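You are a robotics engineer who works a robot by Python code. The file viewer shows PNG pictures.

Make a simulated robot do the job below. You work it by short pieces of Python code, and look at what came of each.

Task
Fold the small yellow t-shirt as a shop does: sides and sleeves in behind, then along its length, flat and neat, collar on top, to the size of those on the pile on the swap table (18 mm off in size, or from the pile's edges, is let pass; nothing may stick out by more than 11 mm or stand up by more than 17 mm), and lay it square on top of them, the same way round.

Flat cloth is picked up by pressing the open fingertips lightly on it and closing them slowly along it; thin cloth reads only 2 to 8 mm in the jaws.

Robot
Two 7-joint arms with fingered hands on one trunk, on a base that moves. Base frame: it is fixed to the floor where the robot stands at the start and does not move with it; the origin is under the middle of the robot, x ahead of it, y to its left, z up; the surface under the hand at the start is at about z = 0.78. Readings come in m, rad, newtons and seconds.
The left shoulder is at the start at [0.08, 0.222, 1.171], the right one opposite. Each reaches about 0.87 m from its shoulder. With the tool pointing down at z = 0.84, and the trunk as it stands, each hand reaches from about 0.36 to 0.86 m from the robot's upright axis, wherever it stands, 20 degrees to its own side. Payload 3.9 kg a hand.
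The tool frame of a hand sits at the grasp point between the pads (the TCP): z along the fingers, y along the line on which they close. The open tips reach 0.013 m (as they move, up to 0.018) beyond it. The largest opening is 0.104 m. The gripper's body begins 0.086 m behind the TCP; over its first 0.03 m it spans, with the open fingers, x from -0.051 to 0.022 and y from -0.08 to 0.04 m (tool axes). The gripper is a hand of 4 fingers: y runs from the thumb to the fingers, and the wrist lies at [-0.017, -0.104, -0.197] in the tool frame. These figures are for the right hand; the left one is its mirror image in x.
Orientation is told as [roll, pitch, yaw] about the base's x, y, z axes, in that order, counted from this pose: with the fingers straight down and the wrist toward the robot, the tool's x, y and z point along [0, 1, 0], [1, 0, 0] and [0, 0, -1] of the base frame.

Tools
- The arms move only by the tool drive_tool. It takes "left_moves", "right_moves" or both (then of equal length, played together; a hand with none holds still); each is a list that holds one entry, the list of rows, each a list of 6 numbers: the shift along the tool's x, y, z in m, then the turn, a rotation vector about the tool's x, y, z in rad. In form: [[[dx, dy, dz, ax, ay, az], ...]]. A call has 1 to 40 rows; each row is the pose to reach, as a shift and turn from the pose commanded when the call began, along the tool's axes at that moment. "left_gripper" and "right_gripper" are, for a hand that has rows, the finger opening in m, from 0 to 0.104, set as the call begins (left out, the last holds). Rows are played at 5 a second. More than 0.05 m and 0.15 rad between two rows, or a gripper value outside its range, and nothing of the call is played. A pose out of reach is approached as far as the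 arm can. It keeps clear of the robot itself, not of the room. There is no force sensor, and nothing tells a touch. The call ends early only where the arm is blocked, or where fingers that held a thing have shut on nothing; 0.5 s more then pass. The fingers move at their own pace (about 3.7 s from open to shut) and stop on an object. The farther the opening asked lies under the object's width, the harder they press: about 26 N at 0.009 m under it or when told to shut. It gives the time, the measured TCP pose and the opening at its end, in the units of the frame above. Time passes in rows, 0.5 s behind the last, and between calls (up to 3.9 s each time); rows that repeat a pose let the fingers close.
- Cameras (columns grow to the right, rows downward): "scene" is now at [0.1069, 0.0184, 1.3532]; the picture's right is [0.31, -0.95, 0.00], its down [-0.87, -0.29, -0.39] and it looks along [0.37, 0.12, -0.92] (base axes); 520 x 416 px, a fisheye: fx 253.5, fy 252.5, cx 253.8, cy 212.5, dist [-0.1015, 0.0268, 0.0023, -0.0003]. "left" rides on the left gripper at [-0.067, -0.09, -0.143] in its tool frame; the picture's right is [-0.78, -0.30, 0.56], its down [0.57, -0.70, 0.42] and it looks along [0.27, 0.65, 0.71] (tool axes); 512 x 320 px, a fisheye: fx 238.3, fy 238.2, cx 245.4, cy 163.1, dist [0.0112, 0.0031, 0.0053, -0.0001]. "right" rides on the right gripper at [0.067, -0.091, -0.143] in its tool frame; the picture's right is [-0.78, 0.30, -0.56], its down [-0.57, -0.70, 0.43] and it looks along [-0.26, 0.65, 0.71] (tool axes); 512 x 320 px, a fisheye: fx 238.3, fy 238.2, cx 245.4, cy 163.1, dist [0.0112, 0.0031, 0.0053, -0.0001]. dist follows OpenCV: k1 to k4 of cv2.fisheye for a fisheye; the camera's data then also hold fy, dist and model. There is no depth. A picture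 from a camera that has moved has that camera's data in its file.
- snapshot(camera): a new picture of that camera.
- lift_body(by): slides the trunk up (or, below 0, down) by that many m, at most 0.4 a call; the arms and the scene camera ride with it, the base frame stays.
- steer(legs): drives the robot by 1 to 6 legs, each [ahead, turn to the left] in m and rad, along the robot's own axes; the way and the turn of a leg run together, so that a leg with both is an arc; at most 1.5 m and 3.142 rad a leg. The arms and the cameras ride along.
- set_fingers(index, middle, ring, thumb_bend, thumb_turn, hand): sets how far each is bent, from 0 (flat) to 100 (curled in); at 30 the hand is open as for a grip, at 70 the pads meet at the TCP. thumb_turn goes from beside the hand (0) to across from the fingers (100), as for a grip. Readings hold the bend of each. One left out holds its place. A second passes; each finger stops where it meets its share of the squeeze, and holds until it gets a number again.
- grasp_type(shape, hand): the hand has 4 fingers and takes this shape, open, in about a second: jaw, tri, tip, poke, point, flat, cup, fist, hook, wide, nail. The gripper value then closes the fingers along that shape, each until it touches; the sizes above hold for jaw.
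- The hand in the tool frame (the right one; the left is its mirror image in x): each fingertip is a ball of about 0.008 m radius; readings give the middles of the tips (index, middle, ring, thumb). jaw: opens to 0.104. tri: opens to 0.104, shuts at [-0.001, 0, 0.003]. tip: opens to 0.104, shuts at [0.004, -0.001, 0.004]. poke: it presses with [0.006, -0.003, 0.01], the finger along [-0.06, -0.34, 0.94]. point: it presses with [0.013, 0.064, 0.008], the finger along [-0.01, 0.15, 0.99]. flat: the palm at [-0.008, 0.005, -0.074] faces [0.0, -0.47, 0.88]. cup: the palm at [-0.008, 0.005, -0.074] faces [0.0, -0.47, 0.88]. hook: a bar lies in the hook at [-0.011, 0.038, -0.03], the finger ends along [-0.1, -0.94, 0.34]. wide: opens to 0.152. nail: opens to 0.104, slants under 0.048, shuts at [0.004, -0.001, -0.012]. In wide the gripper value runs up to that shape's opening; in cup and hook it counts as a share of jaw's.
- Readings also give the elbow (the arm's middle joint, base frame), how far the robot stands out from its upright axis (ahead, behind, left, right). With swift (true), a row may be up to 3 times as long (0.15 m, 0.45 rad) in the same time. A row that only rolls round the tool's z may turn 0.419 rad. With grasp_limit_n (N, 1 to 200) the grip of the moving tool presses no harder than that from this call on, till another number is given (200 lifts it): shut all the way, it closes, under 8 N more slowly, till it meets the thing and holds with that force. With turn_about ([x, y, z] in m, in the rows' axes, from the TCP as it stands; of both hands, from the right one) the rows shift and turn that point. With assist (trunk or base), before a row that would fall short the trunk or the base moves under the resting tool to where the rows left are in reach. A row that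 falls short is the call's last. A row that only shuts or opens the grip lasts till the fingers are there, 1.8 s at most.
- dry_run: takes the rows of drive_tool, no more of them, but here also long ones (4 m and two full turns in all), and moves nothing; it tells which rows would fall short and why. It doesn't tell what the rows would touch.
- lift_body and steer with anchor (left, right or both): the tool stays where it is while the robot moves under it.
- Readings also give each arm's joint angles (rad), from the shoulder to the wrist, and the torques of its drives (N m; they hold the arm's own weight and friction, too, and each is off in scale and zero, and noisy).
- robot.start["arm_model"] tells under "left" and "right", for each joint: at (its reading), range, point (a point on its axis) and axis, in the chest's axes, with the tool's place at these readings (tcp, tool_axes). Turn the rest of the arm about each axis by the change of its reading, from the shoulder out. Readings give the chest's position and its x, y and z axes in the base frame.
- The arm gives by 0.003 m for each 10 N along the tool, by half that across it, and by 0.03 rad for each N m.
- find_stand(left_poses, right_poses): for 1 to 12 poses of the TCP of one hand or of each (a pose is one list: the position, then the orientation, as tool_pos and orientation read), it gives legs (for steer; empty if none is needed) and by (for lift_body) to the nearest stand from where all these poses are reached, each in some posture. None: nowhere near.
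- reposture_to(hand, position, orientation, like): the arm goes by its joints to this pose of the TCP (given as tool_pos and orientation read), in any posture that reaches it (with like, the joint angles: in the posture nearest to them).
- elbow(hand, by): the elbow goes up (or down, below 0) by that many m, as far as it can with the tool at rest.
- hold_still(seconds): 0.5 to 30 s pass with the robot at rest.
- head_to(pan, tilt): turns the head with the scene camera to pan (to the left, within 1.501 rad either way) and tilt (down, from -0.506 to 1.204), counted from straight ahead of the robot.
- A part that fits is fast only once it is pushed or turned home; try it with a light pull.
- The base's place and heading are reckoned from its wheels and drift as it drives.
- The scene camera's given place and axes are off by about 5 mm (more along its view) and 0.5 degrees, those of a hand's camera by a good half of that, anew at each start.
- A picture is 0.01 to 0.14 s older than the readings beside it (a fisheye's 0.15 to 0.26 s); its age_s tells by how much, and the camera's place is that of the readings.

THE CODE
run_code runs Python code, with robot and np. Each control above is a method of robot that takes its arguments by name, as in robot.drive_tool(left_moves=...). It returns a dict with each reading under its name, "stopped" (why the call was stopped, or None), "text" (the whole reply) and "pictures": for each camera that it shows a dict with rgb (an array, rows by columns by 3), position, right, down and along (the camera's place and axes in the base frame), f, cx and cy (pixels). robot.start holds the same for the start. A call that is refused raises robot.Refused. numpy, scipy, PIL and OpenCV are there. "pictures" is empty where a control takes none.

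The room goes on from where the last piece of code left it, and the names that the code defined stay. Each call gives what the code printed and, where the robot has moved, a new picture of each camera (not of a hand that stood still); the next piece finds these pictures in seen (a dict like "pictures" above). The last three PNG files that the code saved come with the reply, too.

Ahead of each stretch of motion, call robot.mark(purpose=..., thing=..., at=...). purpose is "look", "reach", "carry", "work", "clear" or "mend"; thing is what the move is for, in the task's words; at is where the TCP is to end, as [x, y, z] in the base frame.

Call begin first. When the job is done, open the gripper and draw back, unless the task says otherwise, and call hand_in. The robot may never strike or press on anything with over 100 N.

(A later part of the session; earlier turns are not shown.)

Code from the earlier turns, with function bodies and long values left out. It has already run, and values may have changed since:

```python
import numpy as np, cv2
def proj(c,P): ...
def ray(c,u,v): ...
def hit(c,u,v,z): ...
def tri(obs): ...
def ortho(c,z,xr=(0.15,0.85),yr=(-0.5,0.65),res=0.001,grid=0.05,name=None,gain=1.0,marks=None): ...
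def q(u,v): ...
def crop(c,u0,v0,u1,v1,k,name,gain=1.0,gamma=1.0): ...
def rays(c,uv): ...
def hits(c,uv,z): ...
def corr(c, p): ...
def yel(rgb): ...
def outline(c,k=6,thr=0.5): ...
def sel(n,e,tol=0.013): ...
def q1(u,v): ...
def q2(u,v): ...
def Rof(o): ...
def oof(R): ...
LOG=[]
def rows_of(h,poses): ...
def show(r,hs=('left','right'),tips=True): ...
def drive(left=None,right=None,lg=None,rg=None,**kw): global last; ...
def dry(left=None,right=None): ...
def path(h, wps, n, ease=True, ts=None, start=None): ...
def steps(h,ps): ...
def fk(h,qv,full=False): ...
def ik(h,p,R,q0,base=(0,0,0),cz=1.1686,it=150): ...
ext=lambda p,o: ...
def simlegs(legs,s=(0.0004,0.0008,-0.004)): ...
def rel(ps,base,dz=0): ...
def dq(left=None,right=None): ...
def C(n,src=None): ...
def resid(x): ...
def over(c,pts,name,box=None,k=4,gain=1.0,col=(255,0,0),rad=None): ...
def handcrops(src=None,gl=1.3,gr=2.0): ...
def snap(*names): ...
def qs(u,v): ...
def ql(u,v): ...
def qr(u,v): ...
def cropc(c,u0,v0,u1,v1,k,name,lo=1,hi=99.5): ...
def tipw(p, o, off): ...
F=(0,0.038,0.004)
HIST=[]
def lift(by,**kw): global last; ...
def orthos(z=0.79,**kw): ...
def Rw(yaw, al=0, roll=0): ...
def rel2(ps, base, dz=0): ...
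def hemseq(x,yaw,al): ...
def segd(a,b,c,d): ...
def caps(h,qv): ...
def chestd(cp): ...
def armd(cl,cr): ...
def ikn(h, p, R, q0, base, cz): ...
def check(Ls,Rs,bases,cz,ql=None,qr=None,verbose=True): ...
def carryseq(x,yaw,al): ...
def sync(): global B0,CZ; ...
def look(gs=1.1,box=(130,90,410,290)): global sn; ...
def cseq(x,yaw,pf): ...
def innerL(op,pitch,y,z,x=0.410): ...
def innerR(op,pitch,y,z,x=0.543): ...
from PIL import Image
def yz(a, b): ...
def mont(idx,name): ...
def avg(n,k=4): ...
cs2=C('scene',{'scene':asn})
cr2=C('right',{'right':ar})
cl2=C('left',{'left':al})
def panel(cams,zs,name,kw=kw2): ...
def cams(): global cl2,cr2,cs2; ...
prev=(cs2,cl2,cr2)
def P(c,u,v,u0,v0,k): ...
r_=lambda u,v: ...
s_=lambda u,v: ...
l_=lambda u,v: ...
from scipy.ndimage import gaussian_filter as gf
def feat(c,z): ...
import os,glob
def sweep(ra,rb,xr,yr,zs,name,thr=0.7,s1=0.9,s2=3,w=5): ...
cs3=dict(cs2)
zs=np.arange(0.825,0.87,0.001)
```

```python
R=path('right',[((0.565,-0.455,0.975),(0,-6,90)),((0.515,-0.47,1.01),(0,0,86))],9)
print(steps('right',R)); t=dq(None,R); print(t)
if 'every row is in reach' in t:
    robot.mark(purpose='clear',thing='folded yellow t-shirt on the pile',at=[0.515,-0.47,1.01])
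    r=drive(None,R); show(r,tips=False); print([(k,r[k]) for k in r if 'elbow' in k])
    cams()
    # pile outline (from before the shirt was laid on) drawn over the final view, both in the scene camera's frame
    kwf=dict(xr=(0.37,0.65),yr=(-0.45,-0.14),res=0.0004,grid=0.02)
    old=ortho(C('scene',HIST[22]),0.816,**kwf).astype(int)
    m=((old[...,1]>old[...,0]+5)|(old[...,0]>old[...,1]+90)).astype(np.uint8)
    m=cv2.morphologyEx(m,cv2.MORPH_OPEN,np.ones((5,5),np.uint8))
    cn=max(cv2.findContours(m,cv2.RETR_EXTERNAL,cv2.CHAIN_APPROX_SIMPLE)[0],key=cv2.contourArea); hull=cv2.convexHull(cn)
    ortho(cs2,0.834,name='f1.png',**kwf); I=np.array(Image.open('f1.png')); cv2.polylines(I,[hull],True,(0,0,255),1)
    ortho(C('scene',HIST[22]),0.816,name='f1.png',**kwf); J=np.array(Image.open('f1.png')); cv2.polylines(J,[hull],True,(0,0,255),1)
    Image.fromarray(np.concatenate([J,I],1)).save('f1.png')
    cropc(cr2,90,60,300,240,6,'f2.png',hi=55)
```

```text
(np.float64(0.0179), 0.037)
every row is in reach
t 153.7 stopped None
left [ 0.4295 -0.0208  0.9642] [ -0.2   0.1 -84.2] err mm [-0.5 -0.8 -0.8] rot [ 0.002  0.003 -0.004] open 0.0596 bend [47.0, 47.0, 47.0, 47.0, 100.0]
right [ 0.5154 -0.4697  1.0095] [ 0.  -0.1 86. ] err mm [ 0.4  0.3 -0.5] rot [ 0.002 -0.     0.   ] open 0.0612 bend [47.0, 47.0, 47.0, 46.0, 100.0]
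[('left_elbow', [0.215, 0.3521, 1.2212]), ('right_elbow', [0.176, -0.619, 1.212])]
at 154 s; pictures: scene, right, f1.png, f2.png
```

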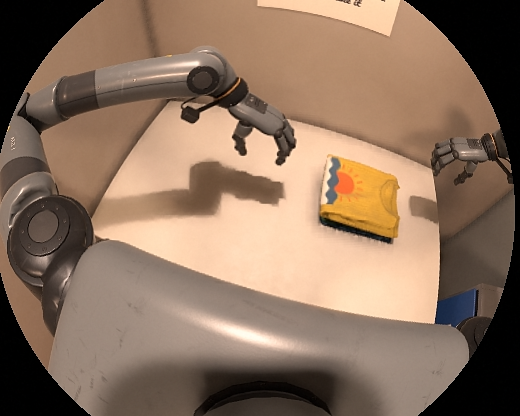

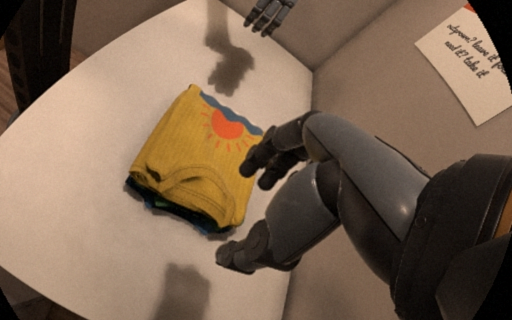

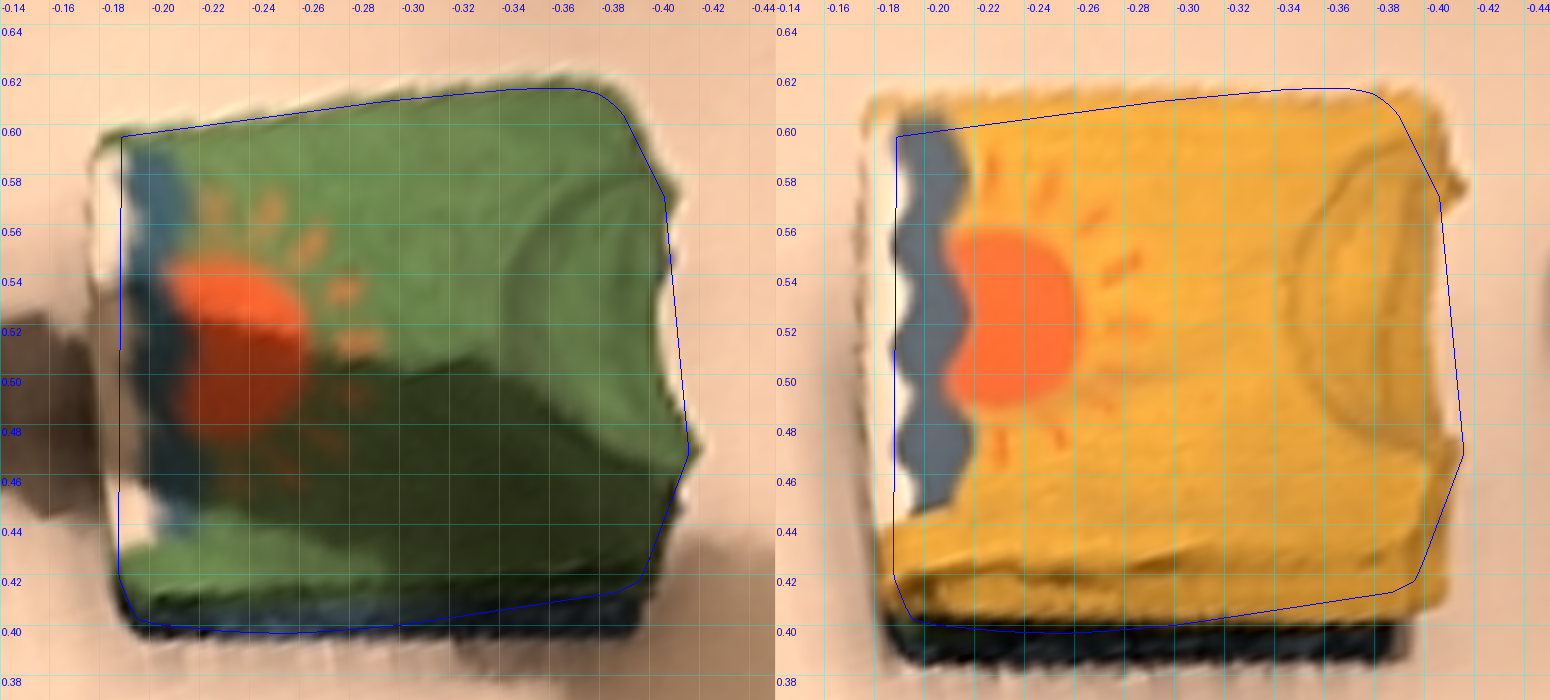

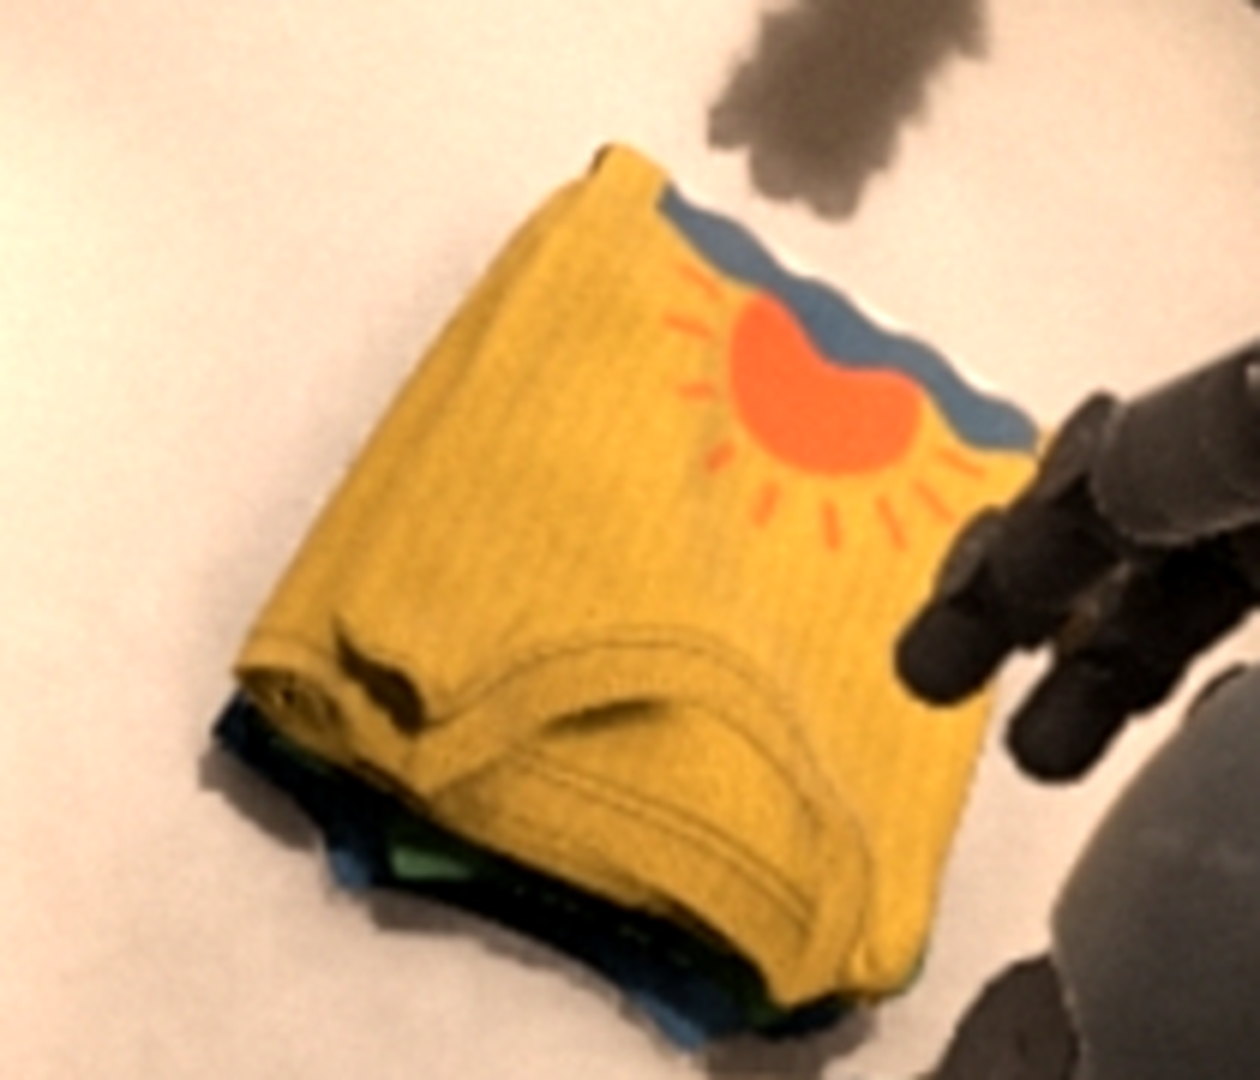

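```python
print(cr2['position'])
kwn=dict(xr=(0.39,0.63),yr=(-0.44,-0.16),res=0.0002,grid=0.01)
c=dict(cr2); g=cr2['rgb'].astype(float); c['rgb']=np.clip((g-[60,35,0])*[2.6,2.6,2.6],0,255).astype(np.uint8)
ortho(c,0.836,name='a1.png',**kwn)
c=dict(cl2); g=cl2['rgb'].astype(float); c['rgb']=np.clip((g-[120,80,0])*[2.2,2.2,1.2],0,255).astype(np.uint8)
ortho(c,0.836,name='a2.png',xr=(0.39,0.49),yr=(-0.44,-0.16),res=0.0002,grid=0.01)
```

```text
[ 0.44062518 -0.55674506  1.1534874 ]
at 154 s; pictures: a1.png, a2.png
```

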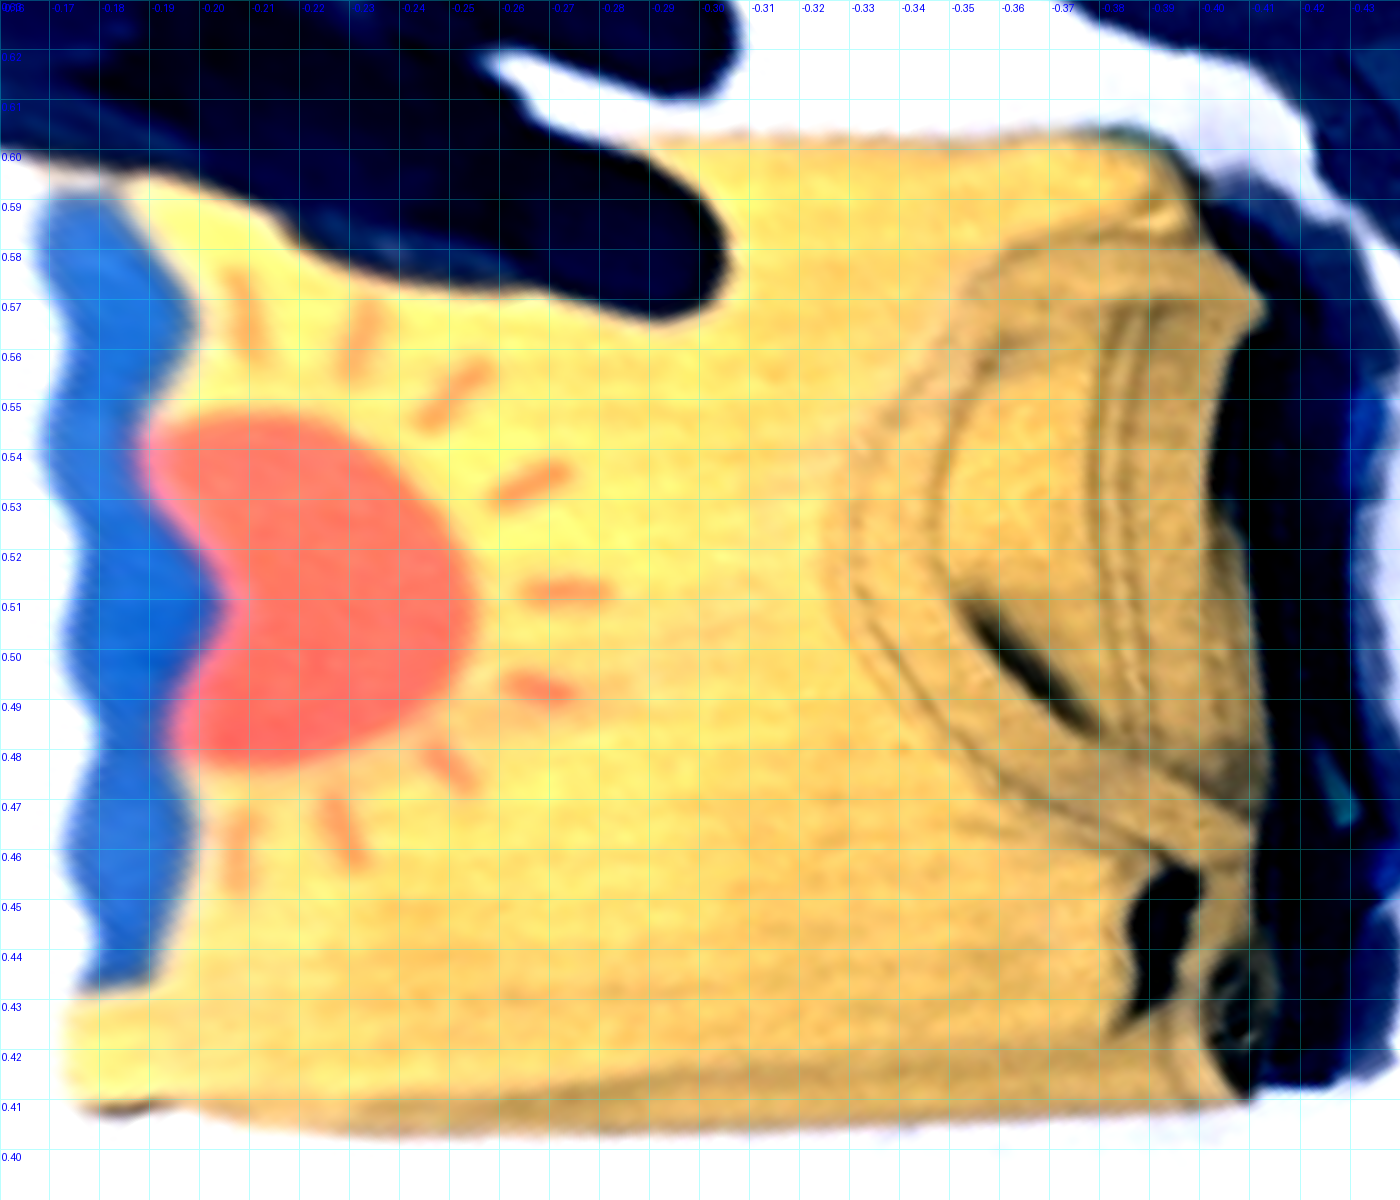

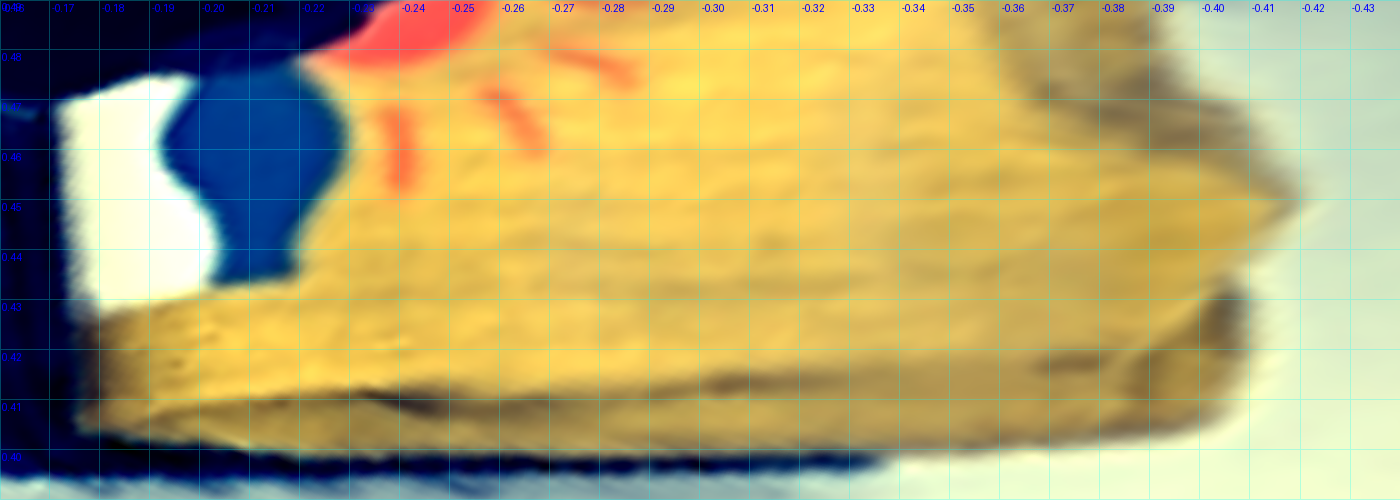

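```python
oR=(0,7,91)
wr=[tipw((0.462,-0.372,0.915),(0,5,90),F),tipw((0.449,-0.353,0.868),oR,F),tipw((0.448,-0.351,0.8455),oR,F),tipw((0.438,-0.354,0.8455),oR,F)]
R=path('right',wr,19,ease=False,ts=[0.33,0.53,0.76,1.0])
print(steps('right',R)); t=dq(None,R); print(t)
before=(cs2,cl2,cr2)
if 'every row is in reach' in t:
    robot.mark(purpose='work',thing='near shoulder of the yellow t-shirt, made flush',at=[float(v) for v in np.round(R[-1][0],3)])
    r=drive(None,R); show(r,hs=('right',)); print([(k,r[k]) for k in r if 'elbow' in k])
    cams()
    kwe=dict(xr=(0.39,0.49),yr=(-0.44,-0.16),res=0.0002,grid=0.01)
    def enh(c,lo,g):
        c=dict(c); c['rgb']=np.clip((c['rgb'].astype(float)-lo)*g,0,255).astype(np.uint8); return c
    out=[]
    for c in (enh(before[1],[100,65,0],[1.9,1.9,1.2]),enh(cl2,[60,35,0],[1.5,1.5,1.2]),enh(cr2,[30,15,0],2.1)):
        ortho(c,0.836,name='a2.png',**kwe); out.append(np.array(Image.open('a2.png')))
    Image.fromarray(np.concatenate(out,0)).save('a2.png')
    crop(cr2,60,60,340,320,5,'a1.png',1.7); print(cr2['position'])
```

```text
(np.float64(0.0223), 0.022)
every row is in reach
t 157.8 stopped None
right [ 0.4382 -0.3915  0.8537] [ 0.1  7.1 90.7] err mm [-0.4 -0.3 -0.4] rot [-0.002  0.002 -0.005] open 0.0612 bend [47.0, 47.0, 47.0, 46.0, 100.0]
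   tips [[0.4269, -0.3552, 0.8455], [0.449, -0.3539, 0.8458], [0.471, -0.3538, 0.8491], [0.4387, -0.431, 0.8552]]
   tq [10.45, 9.15, 8.29, 0.61, -0.06, 0.21, 0.12] q [0.698, 1.578, -0.948, 2.122, 1.946, -0.979, -1.04]
[('left_elbow', [0.2139, 0.3519, 1.2201]), ('right_elbow', [0.1639, -0.6241, 1.1851])]
[ 0.37094194 -0.46578163  1.00805998]
at 158 s; pictures: scene, right, a2.png, a1.png
```

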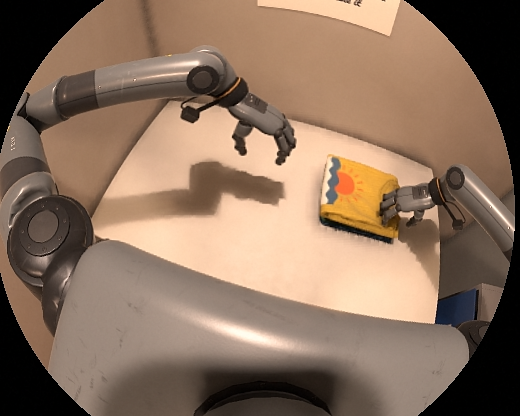

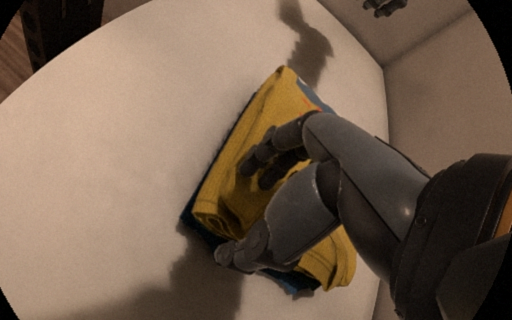

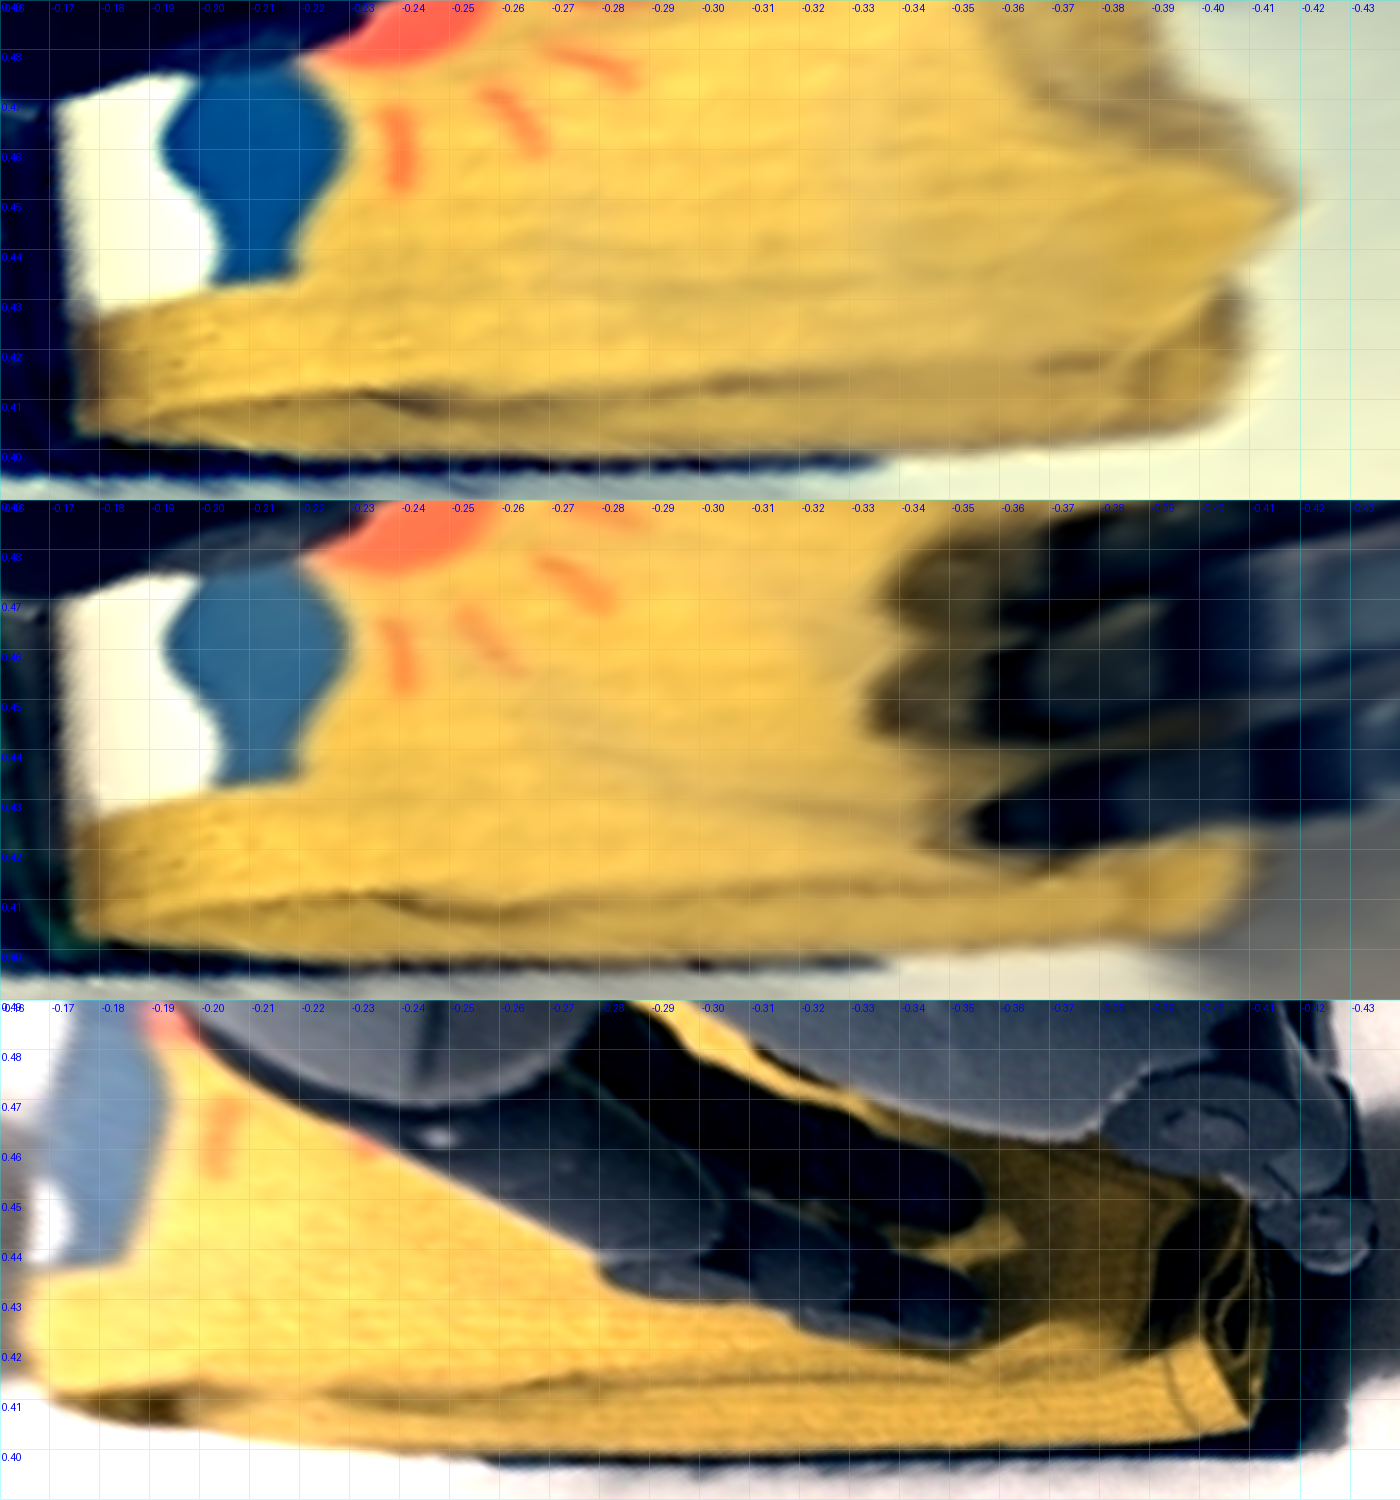

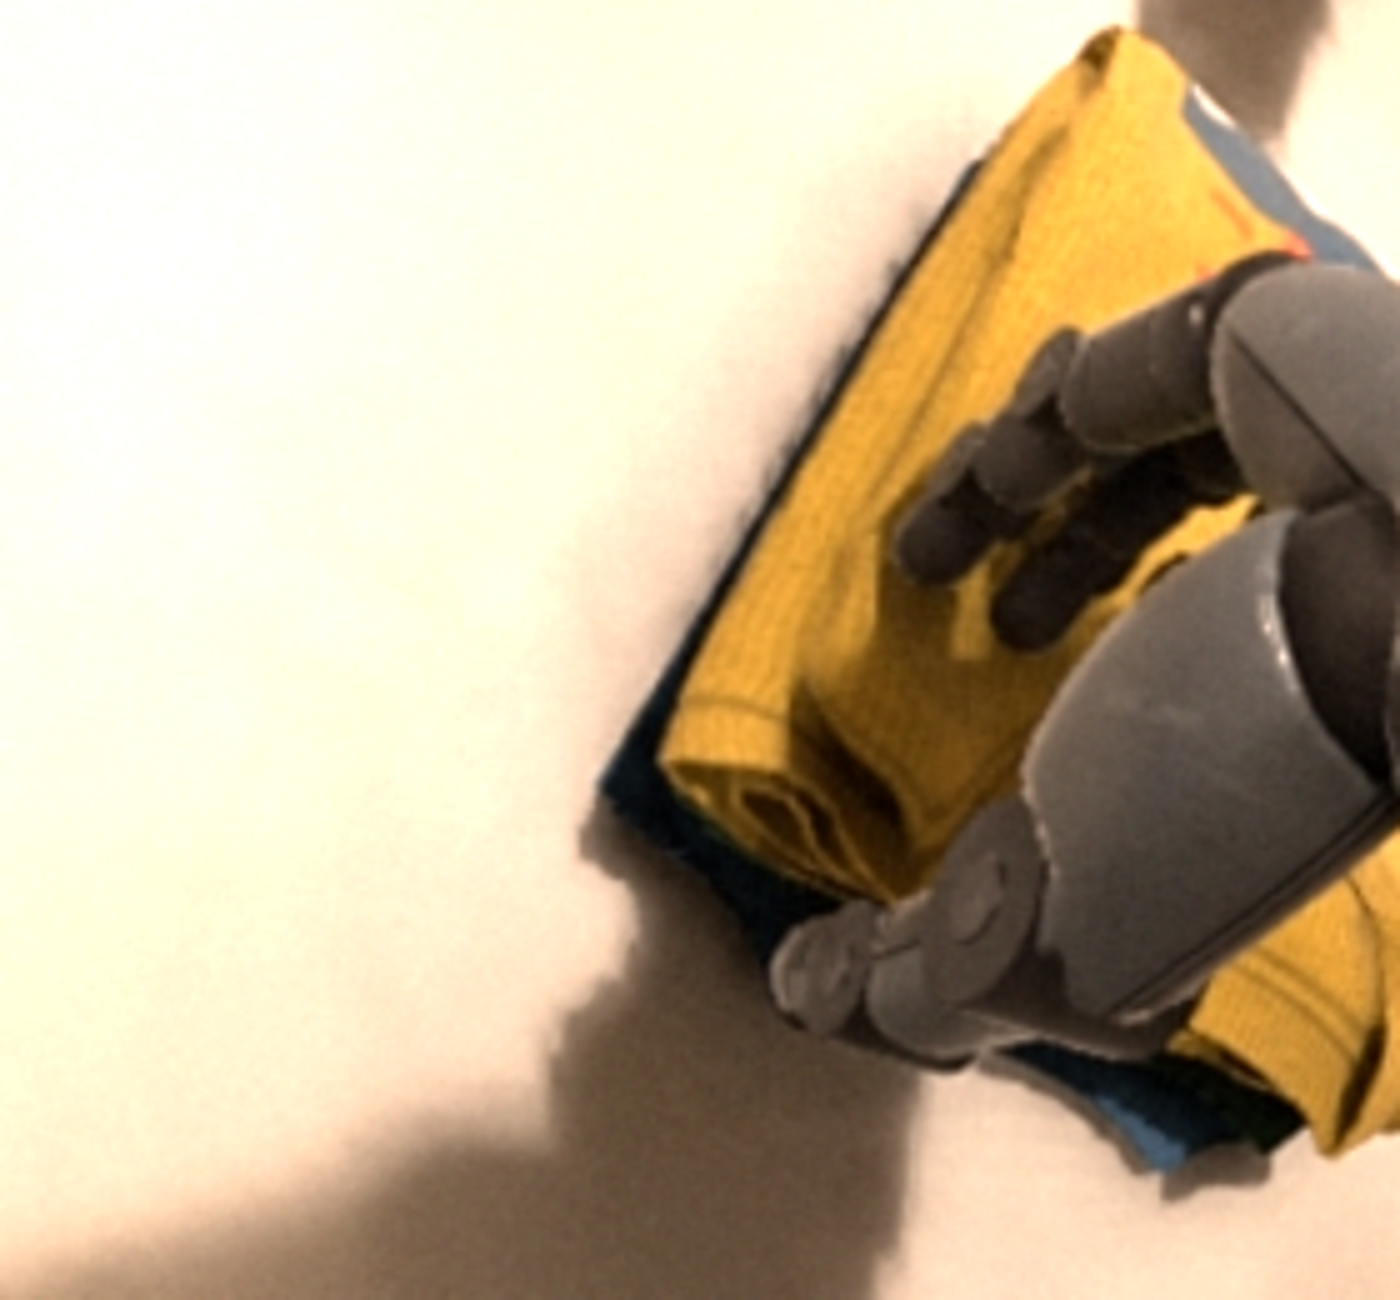

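```python
out=[]
for c in (before[0],cs2):
    ortho(c,0.836,name='a2.png',**kwf); out.append(np.array(Image.open('a2.png')))
Image.fromarray(np.concatenate(out,1)).save('a2.png')
ortho(enh(cr2,[30,15,0],2.1),0.836,name='a1.png',xr=(0.50,0.63),yr=(-0.44,-0.30),res=0.0002,grid=0.01)
```

```text
at 158 s; pictures: a2.png, a1.png
```

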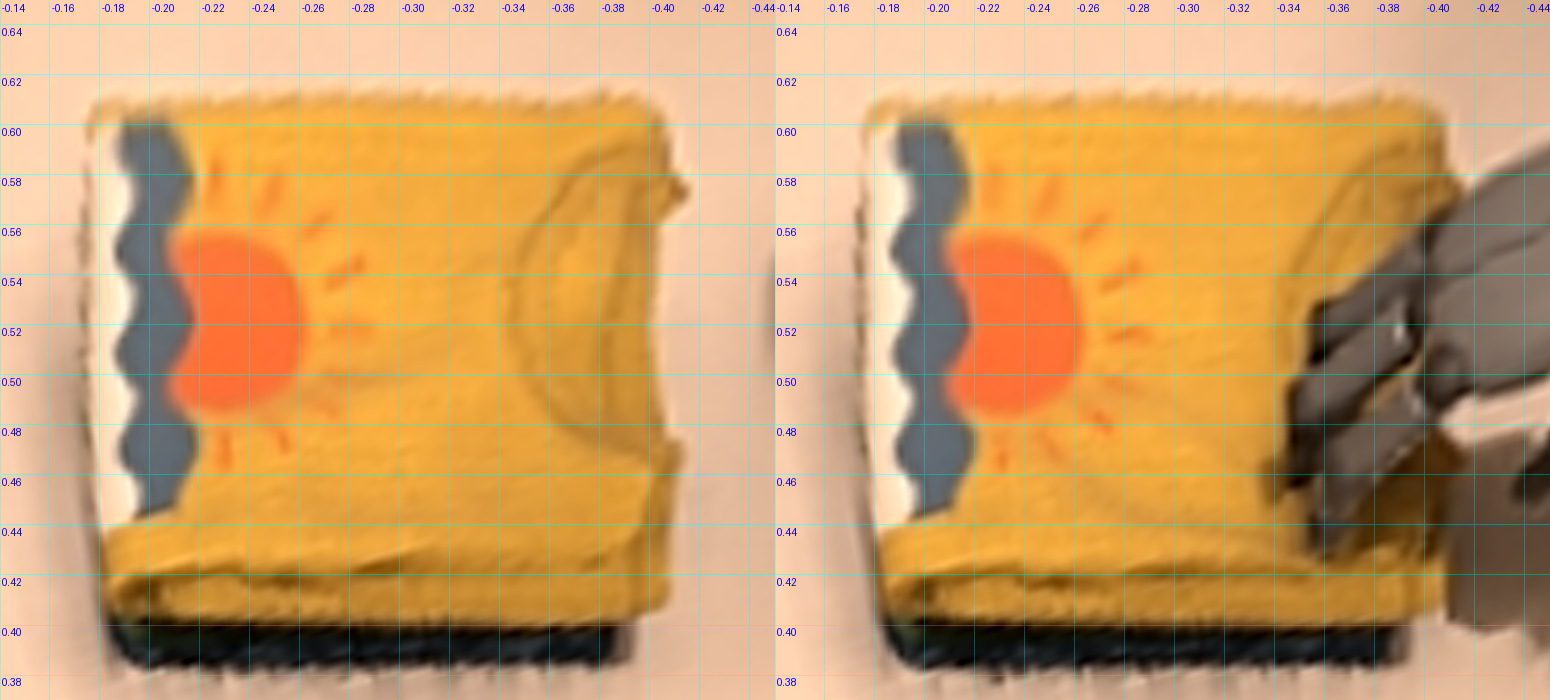

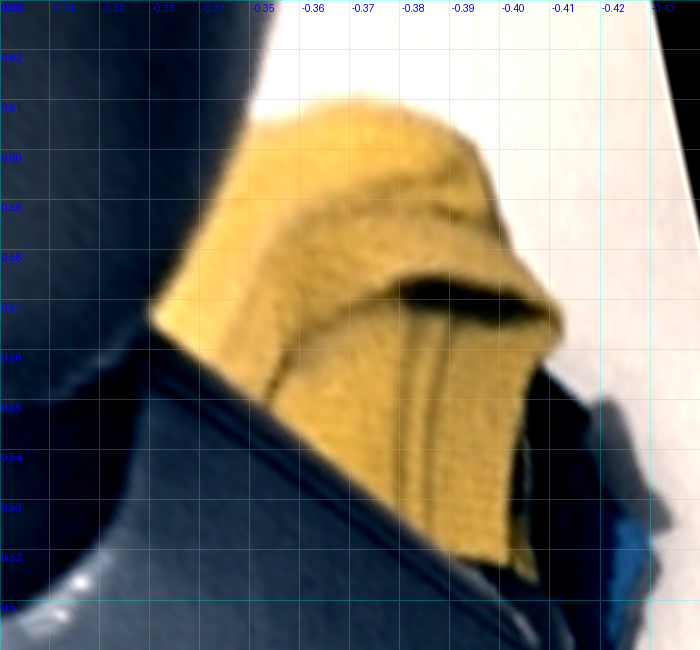

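```python
oR=(0,7,91)
R1=path('right',[tipw((0.430,-0.3555,0.845),oR,F)],4,ease=True)
R2=path('right',[tipw((0.429,-0.356,0.875),oR,F),((0.465,-0.44,0.96),(0,3,88)),((0.505,-0.47,1.005),(0,0,86))],12,ease=True,ts=[0.27,0.72,1.0],start=R1[-1])
R=R1+R2
print(steps('right',R)); t=dq(None,R); print(t)
if 'every row is in reach' in t:
    r=drive(None,R1)
    robot.mark(purpose='clear',thing='folded yellow t-shirt on the pile',at=[0.505,-0.47,1.005])
    r=drive(None,R2); show(r,hs=('right',),tips=False)
    cams()
    out=[]
    for c in (enh(before[1],[100,65,0],[1.9,1.9,1.2]),enh(cl2,[100,65,0],[1.9,1.9,1.2])):
        ortho(c,0.836,name='a2.png',**kwe); out.append(np.array(Image.open('a2.png')))
    Image.fromarray(np.concatenate(out,0)).save('a2.png')
    ortho(enh(cr2,[60,35,0],2.6),0.836,name='a1.png',**kwn); print(cr2['position'])
    cropc(cr2,90,60,300,250,6,'f2.png',hi=55)
```

```text
(np.float64(0.0282), 0.029)
every row is in reach
t 161.9 stopped None
right [ 0.5053 -0.4703  1.0049] [ 0.   0.1 86.1] err mm [ 0.3 -0.3 -0.1] rot [-0.002  0.     0.001] open 0.0612 bend [47.0, 47.0, 47.0, 46.0, 100.0]
[ 0.43062805 -0.55694521  1.14899001]
at 162 s; pictures: scene, right, a2.png, a1.png, f2.png
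```

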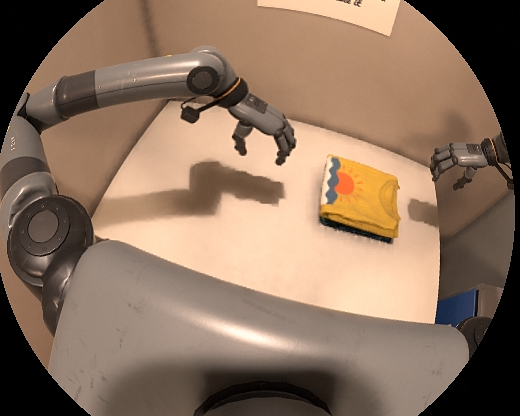

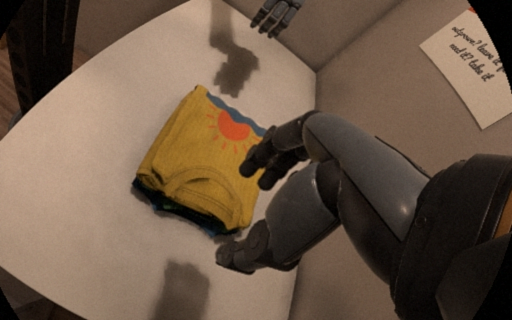

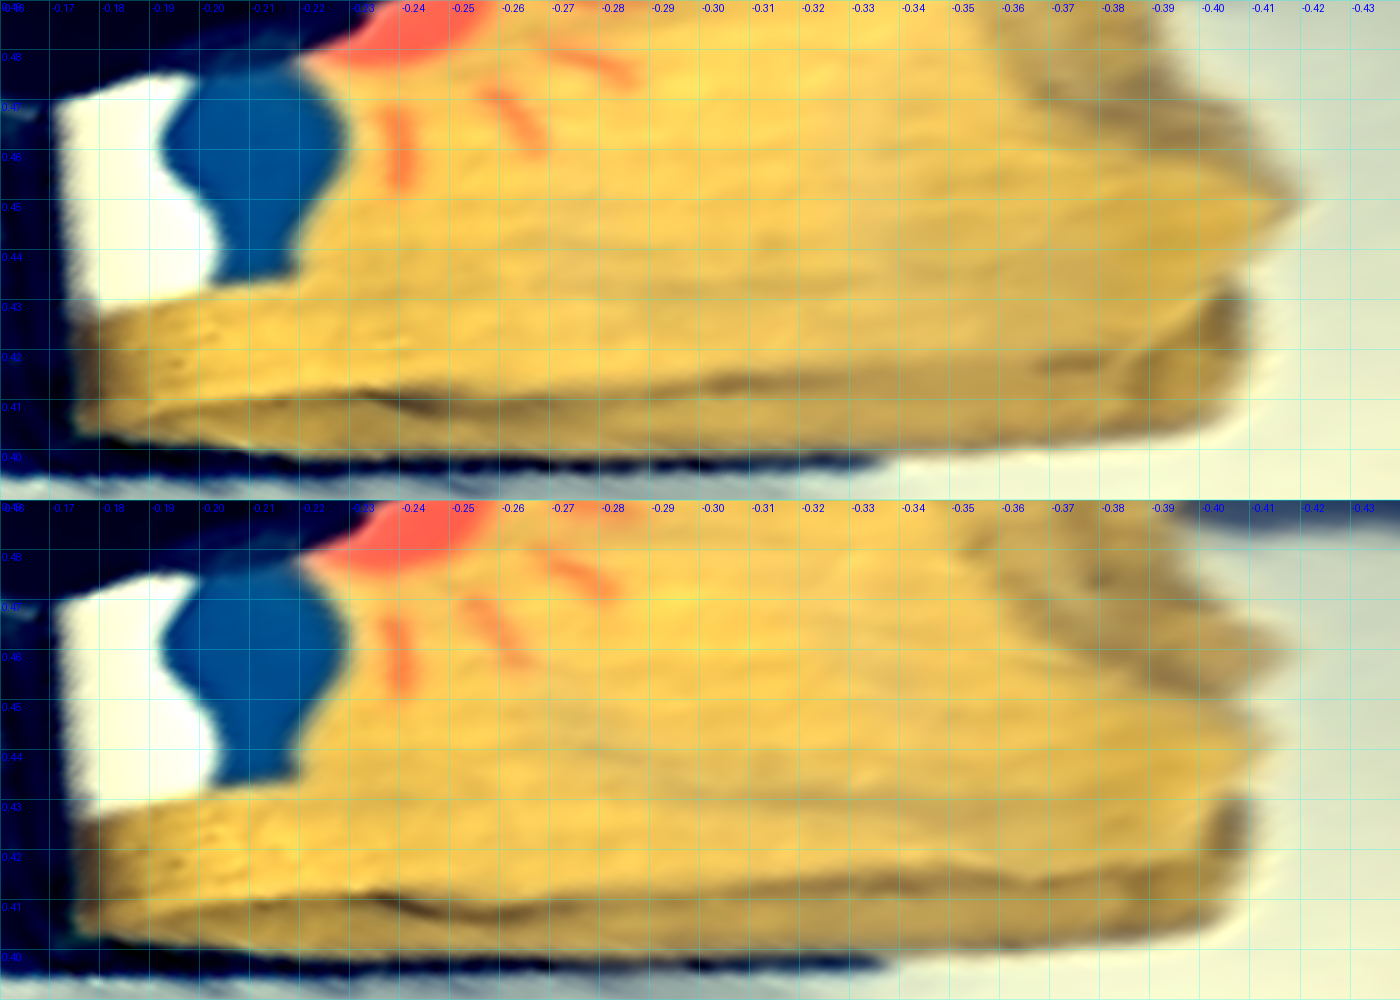

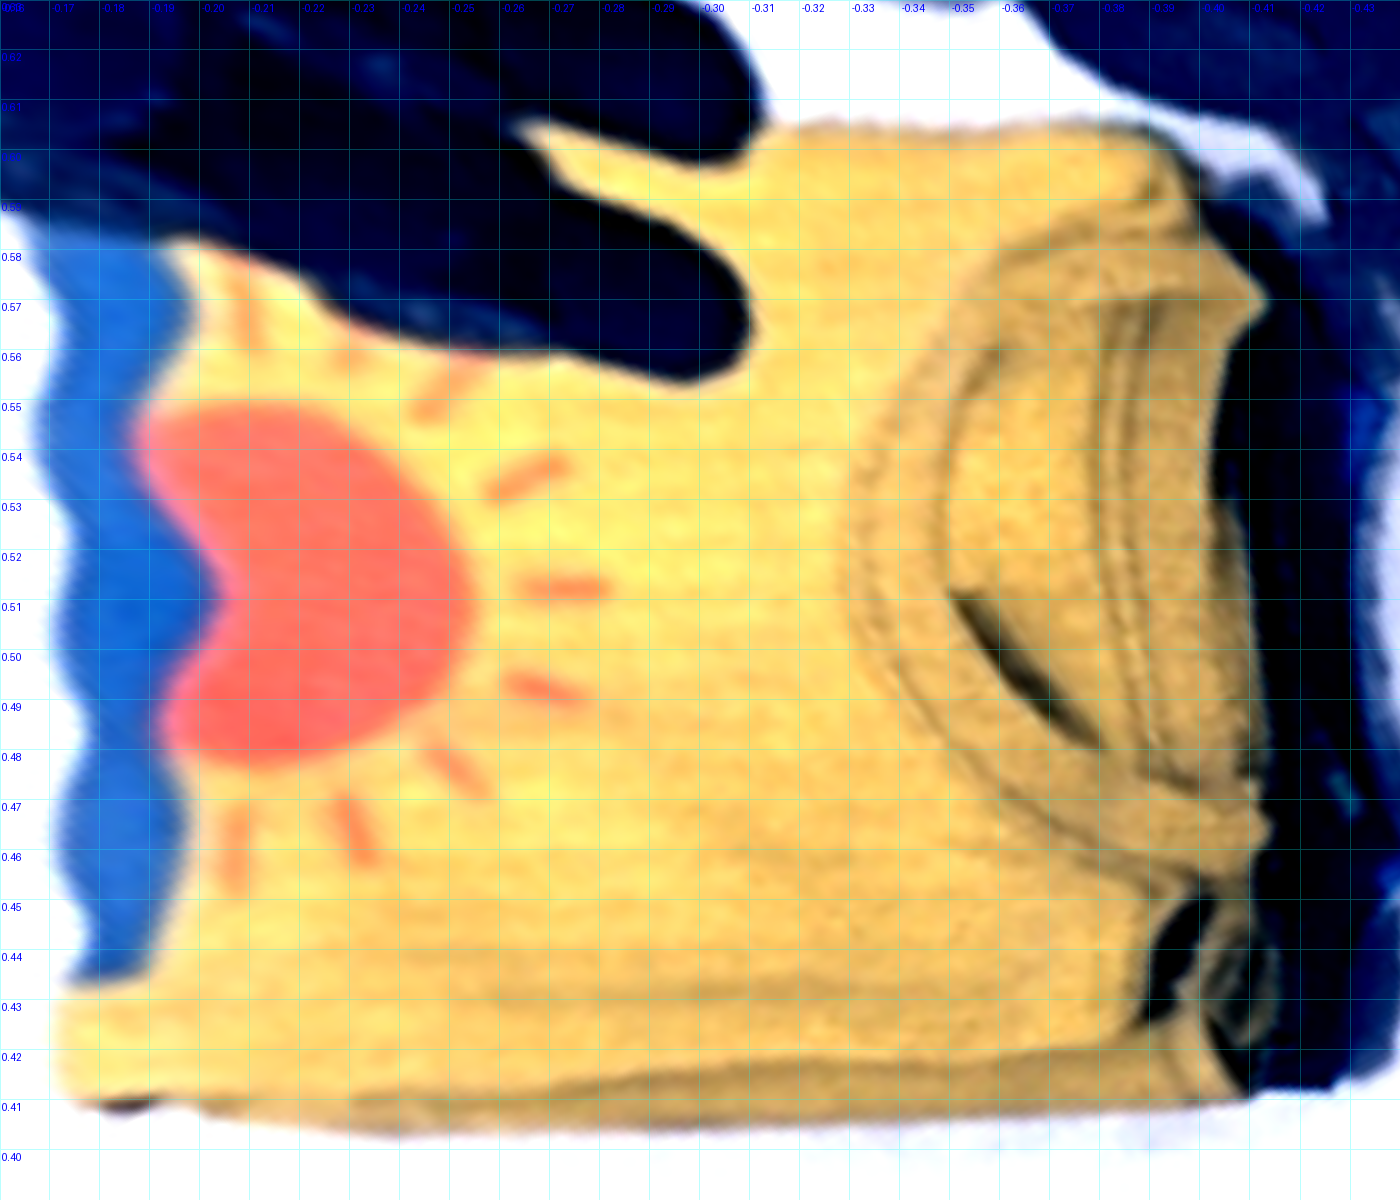

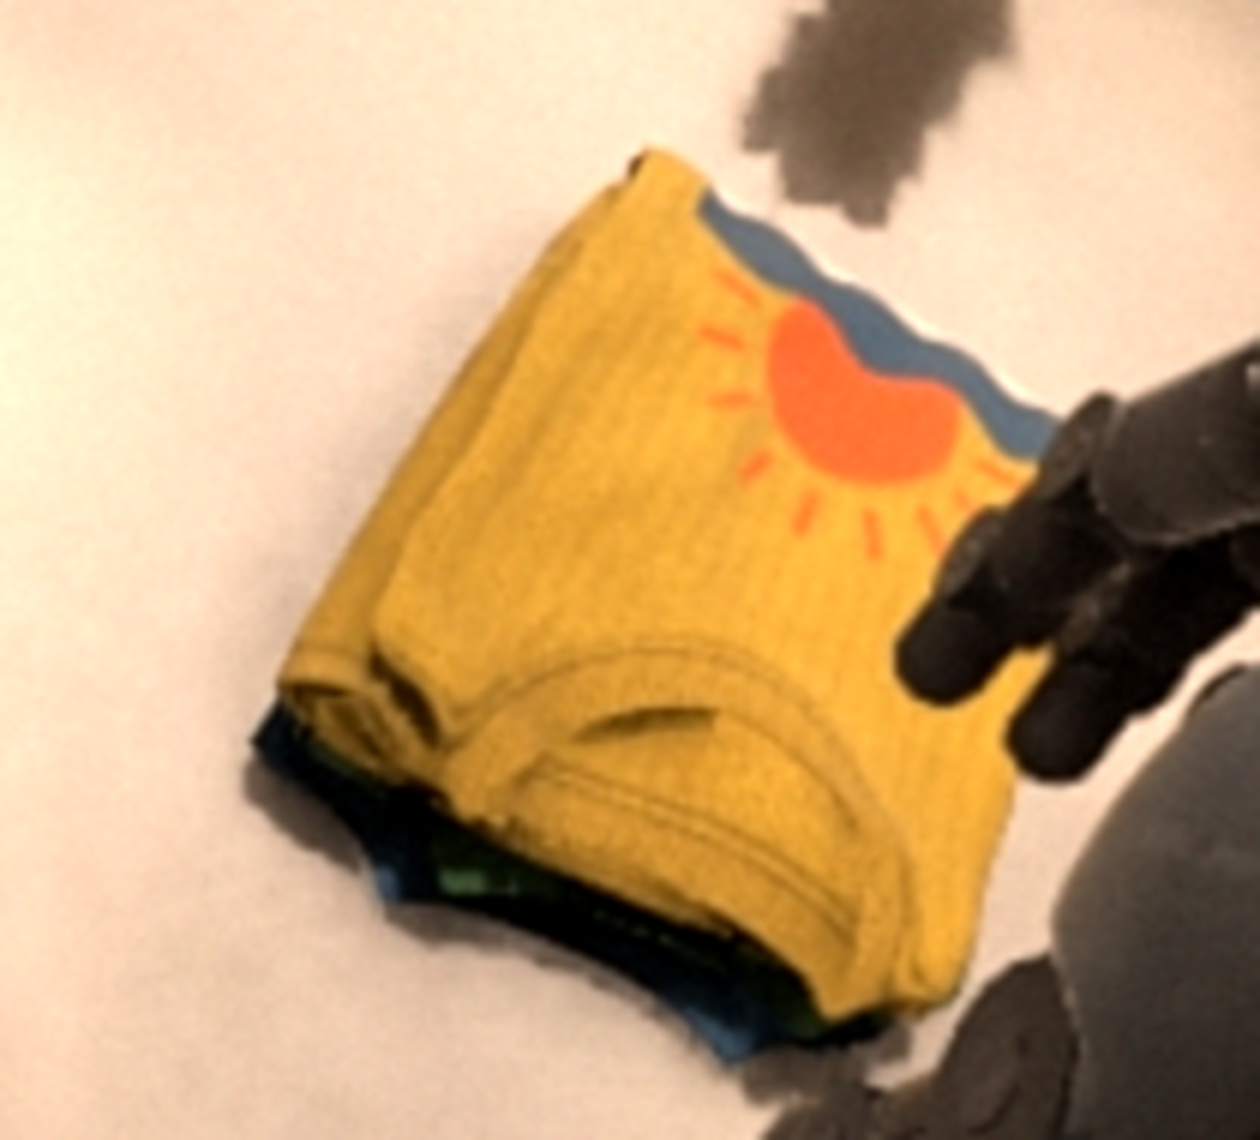

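Request:
hand_in()

```text
Handed in.
```

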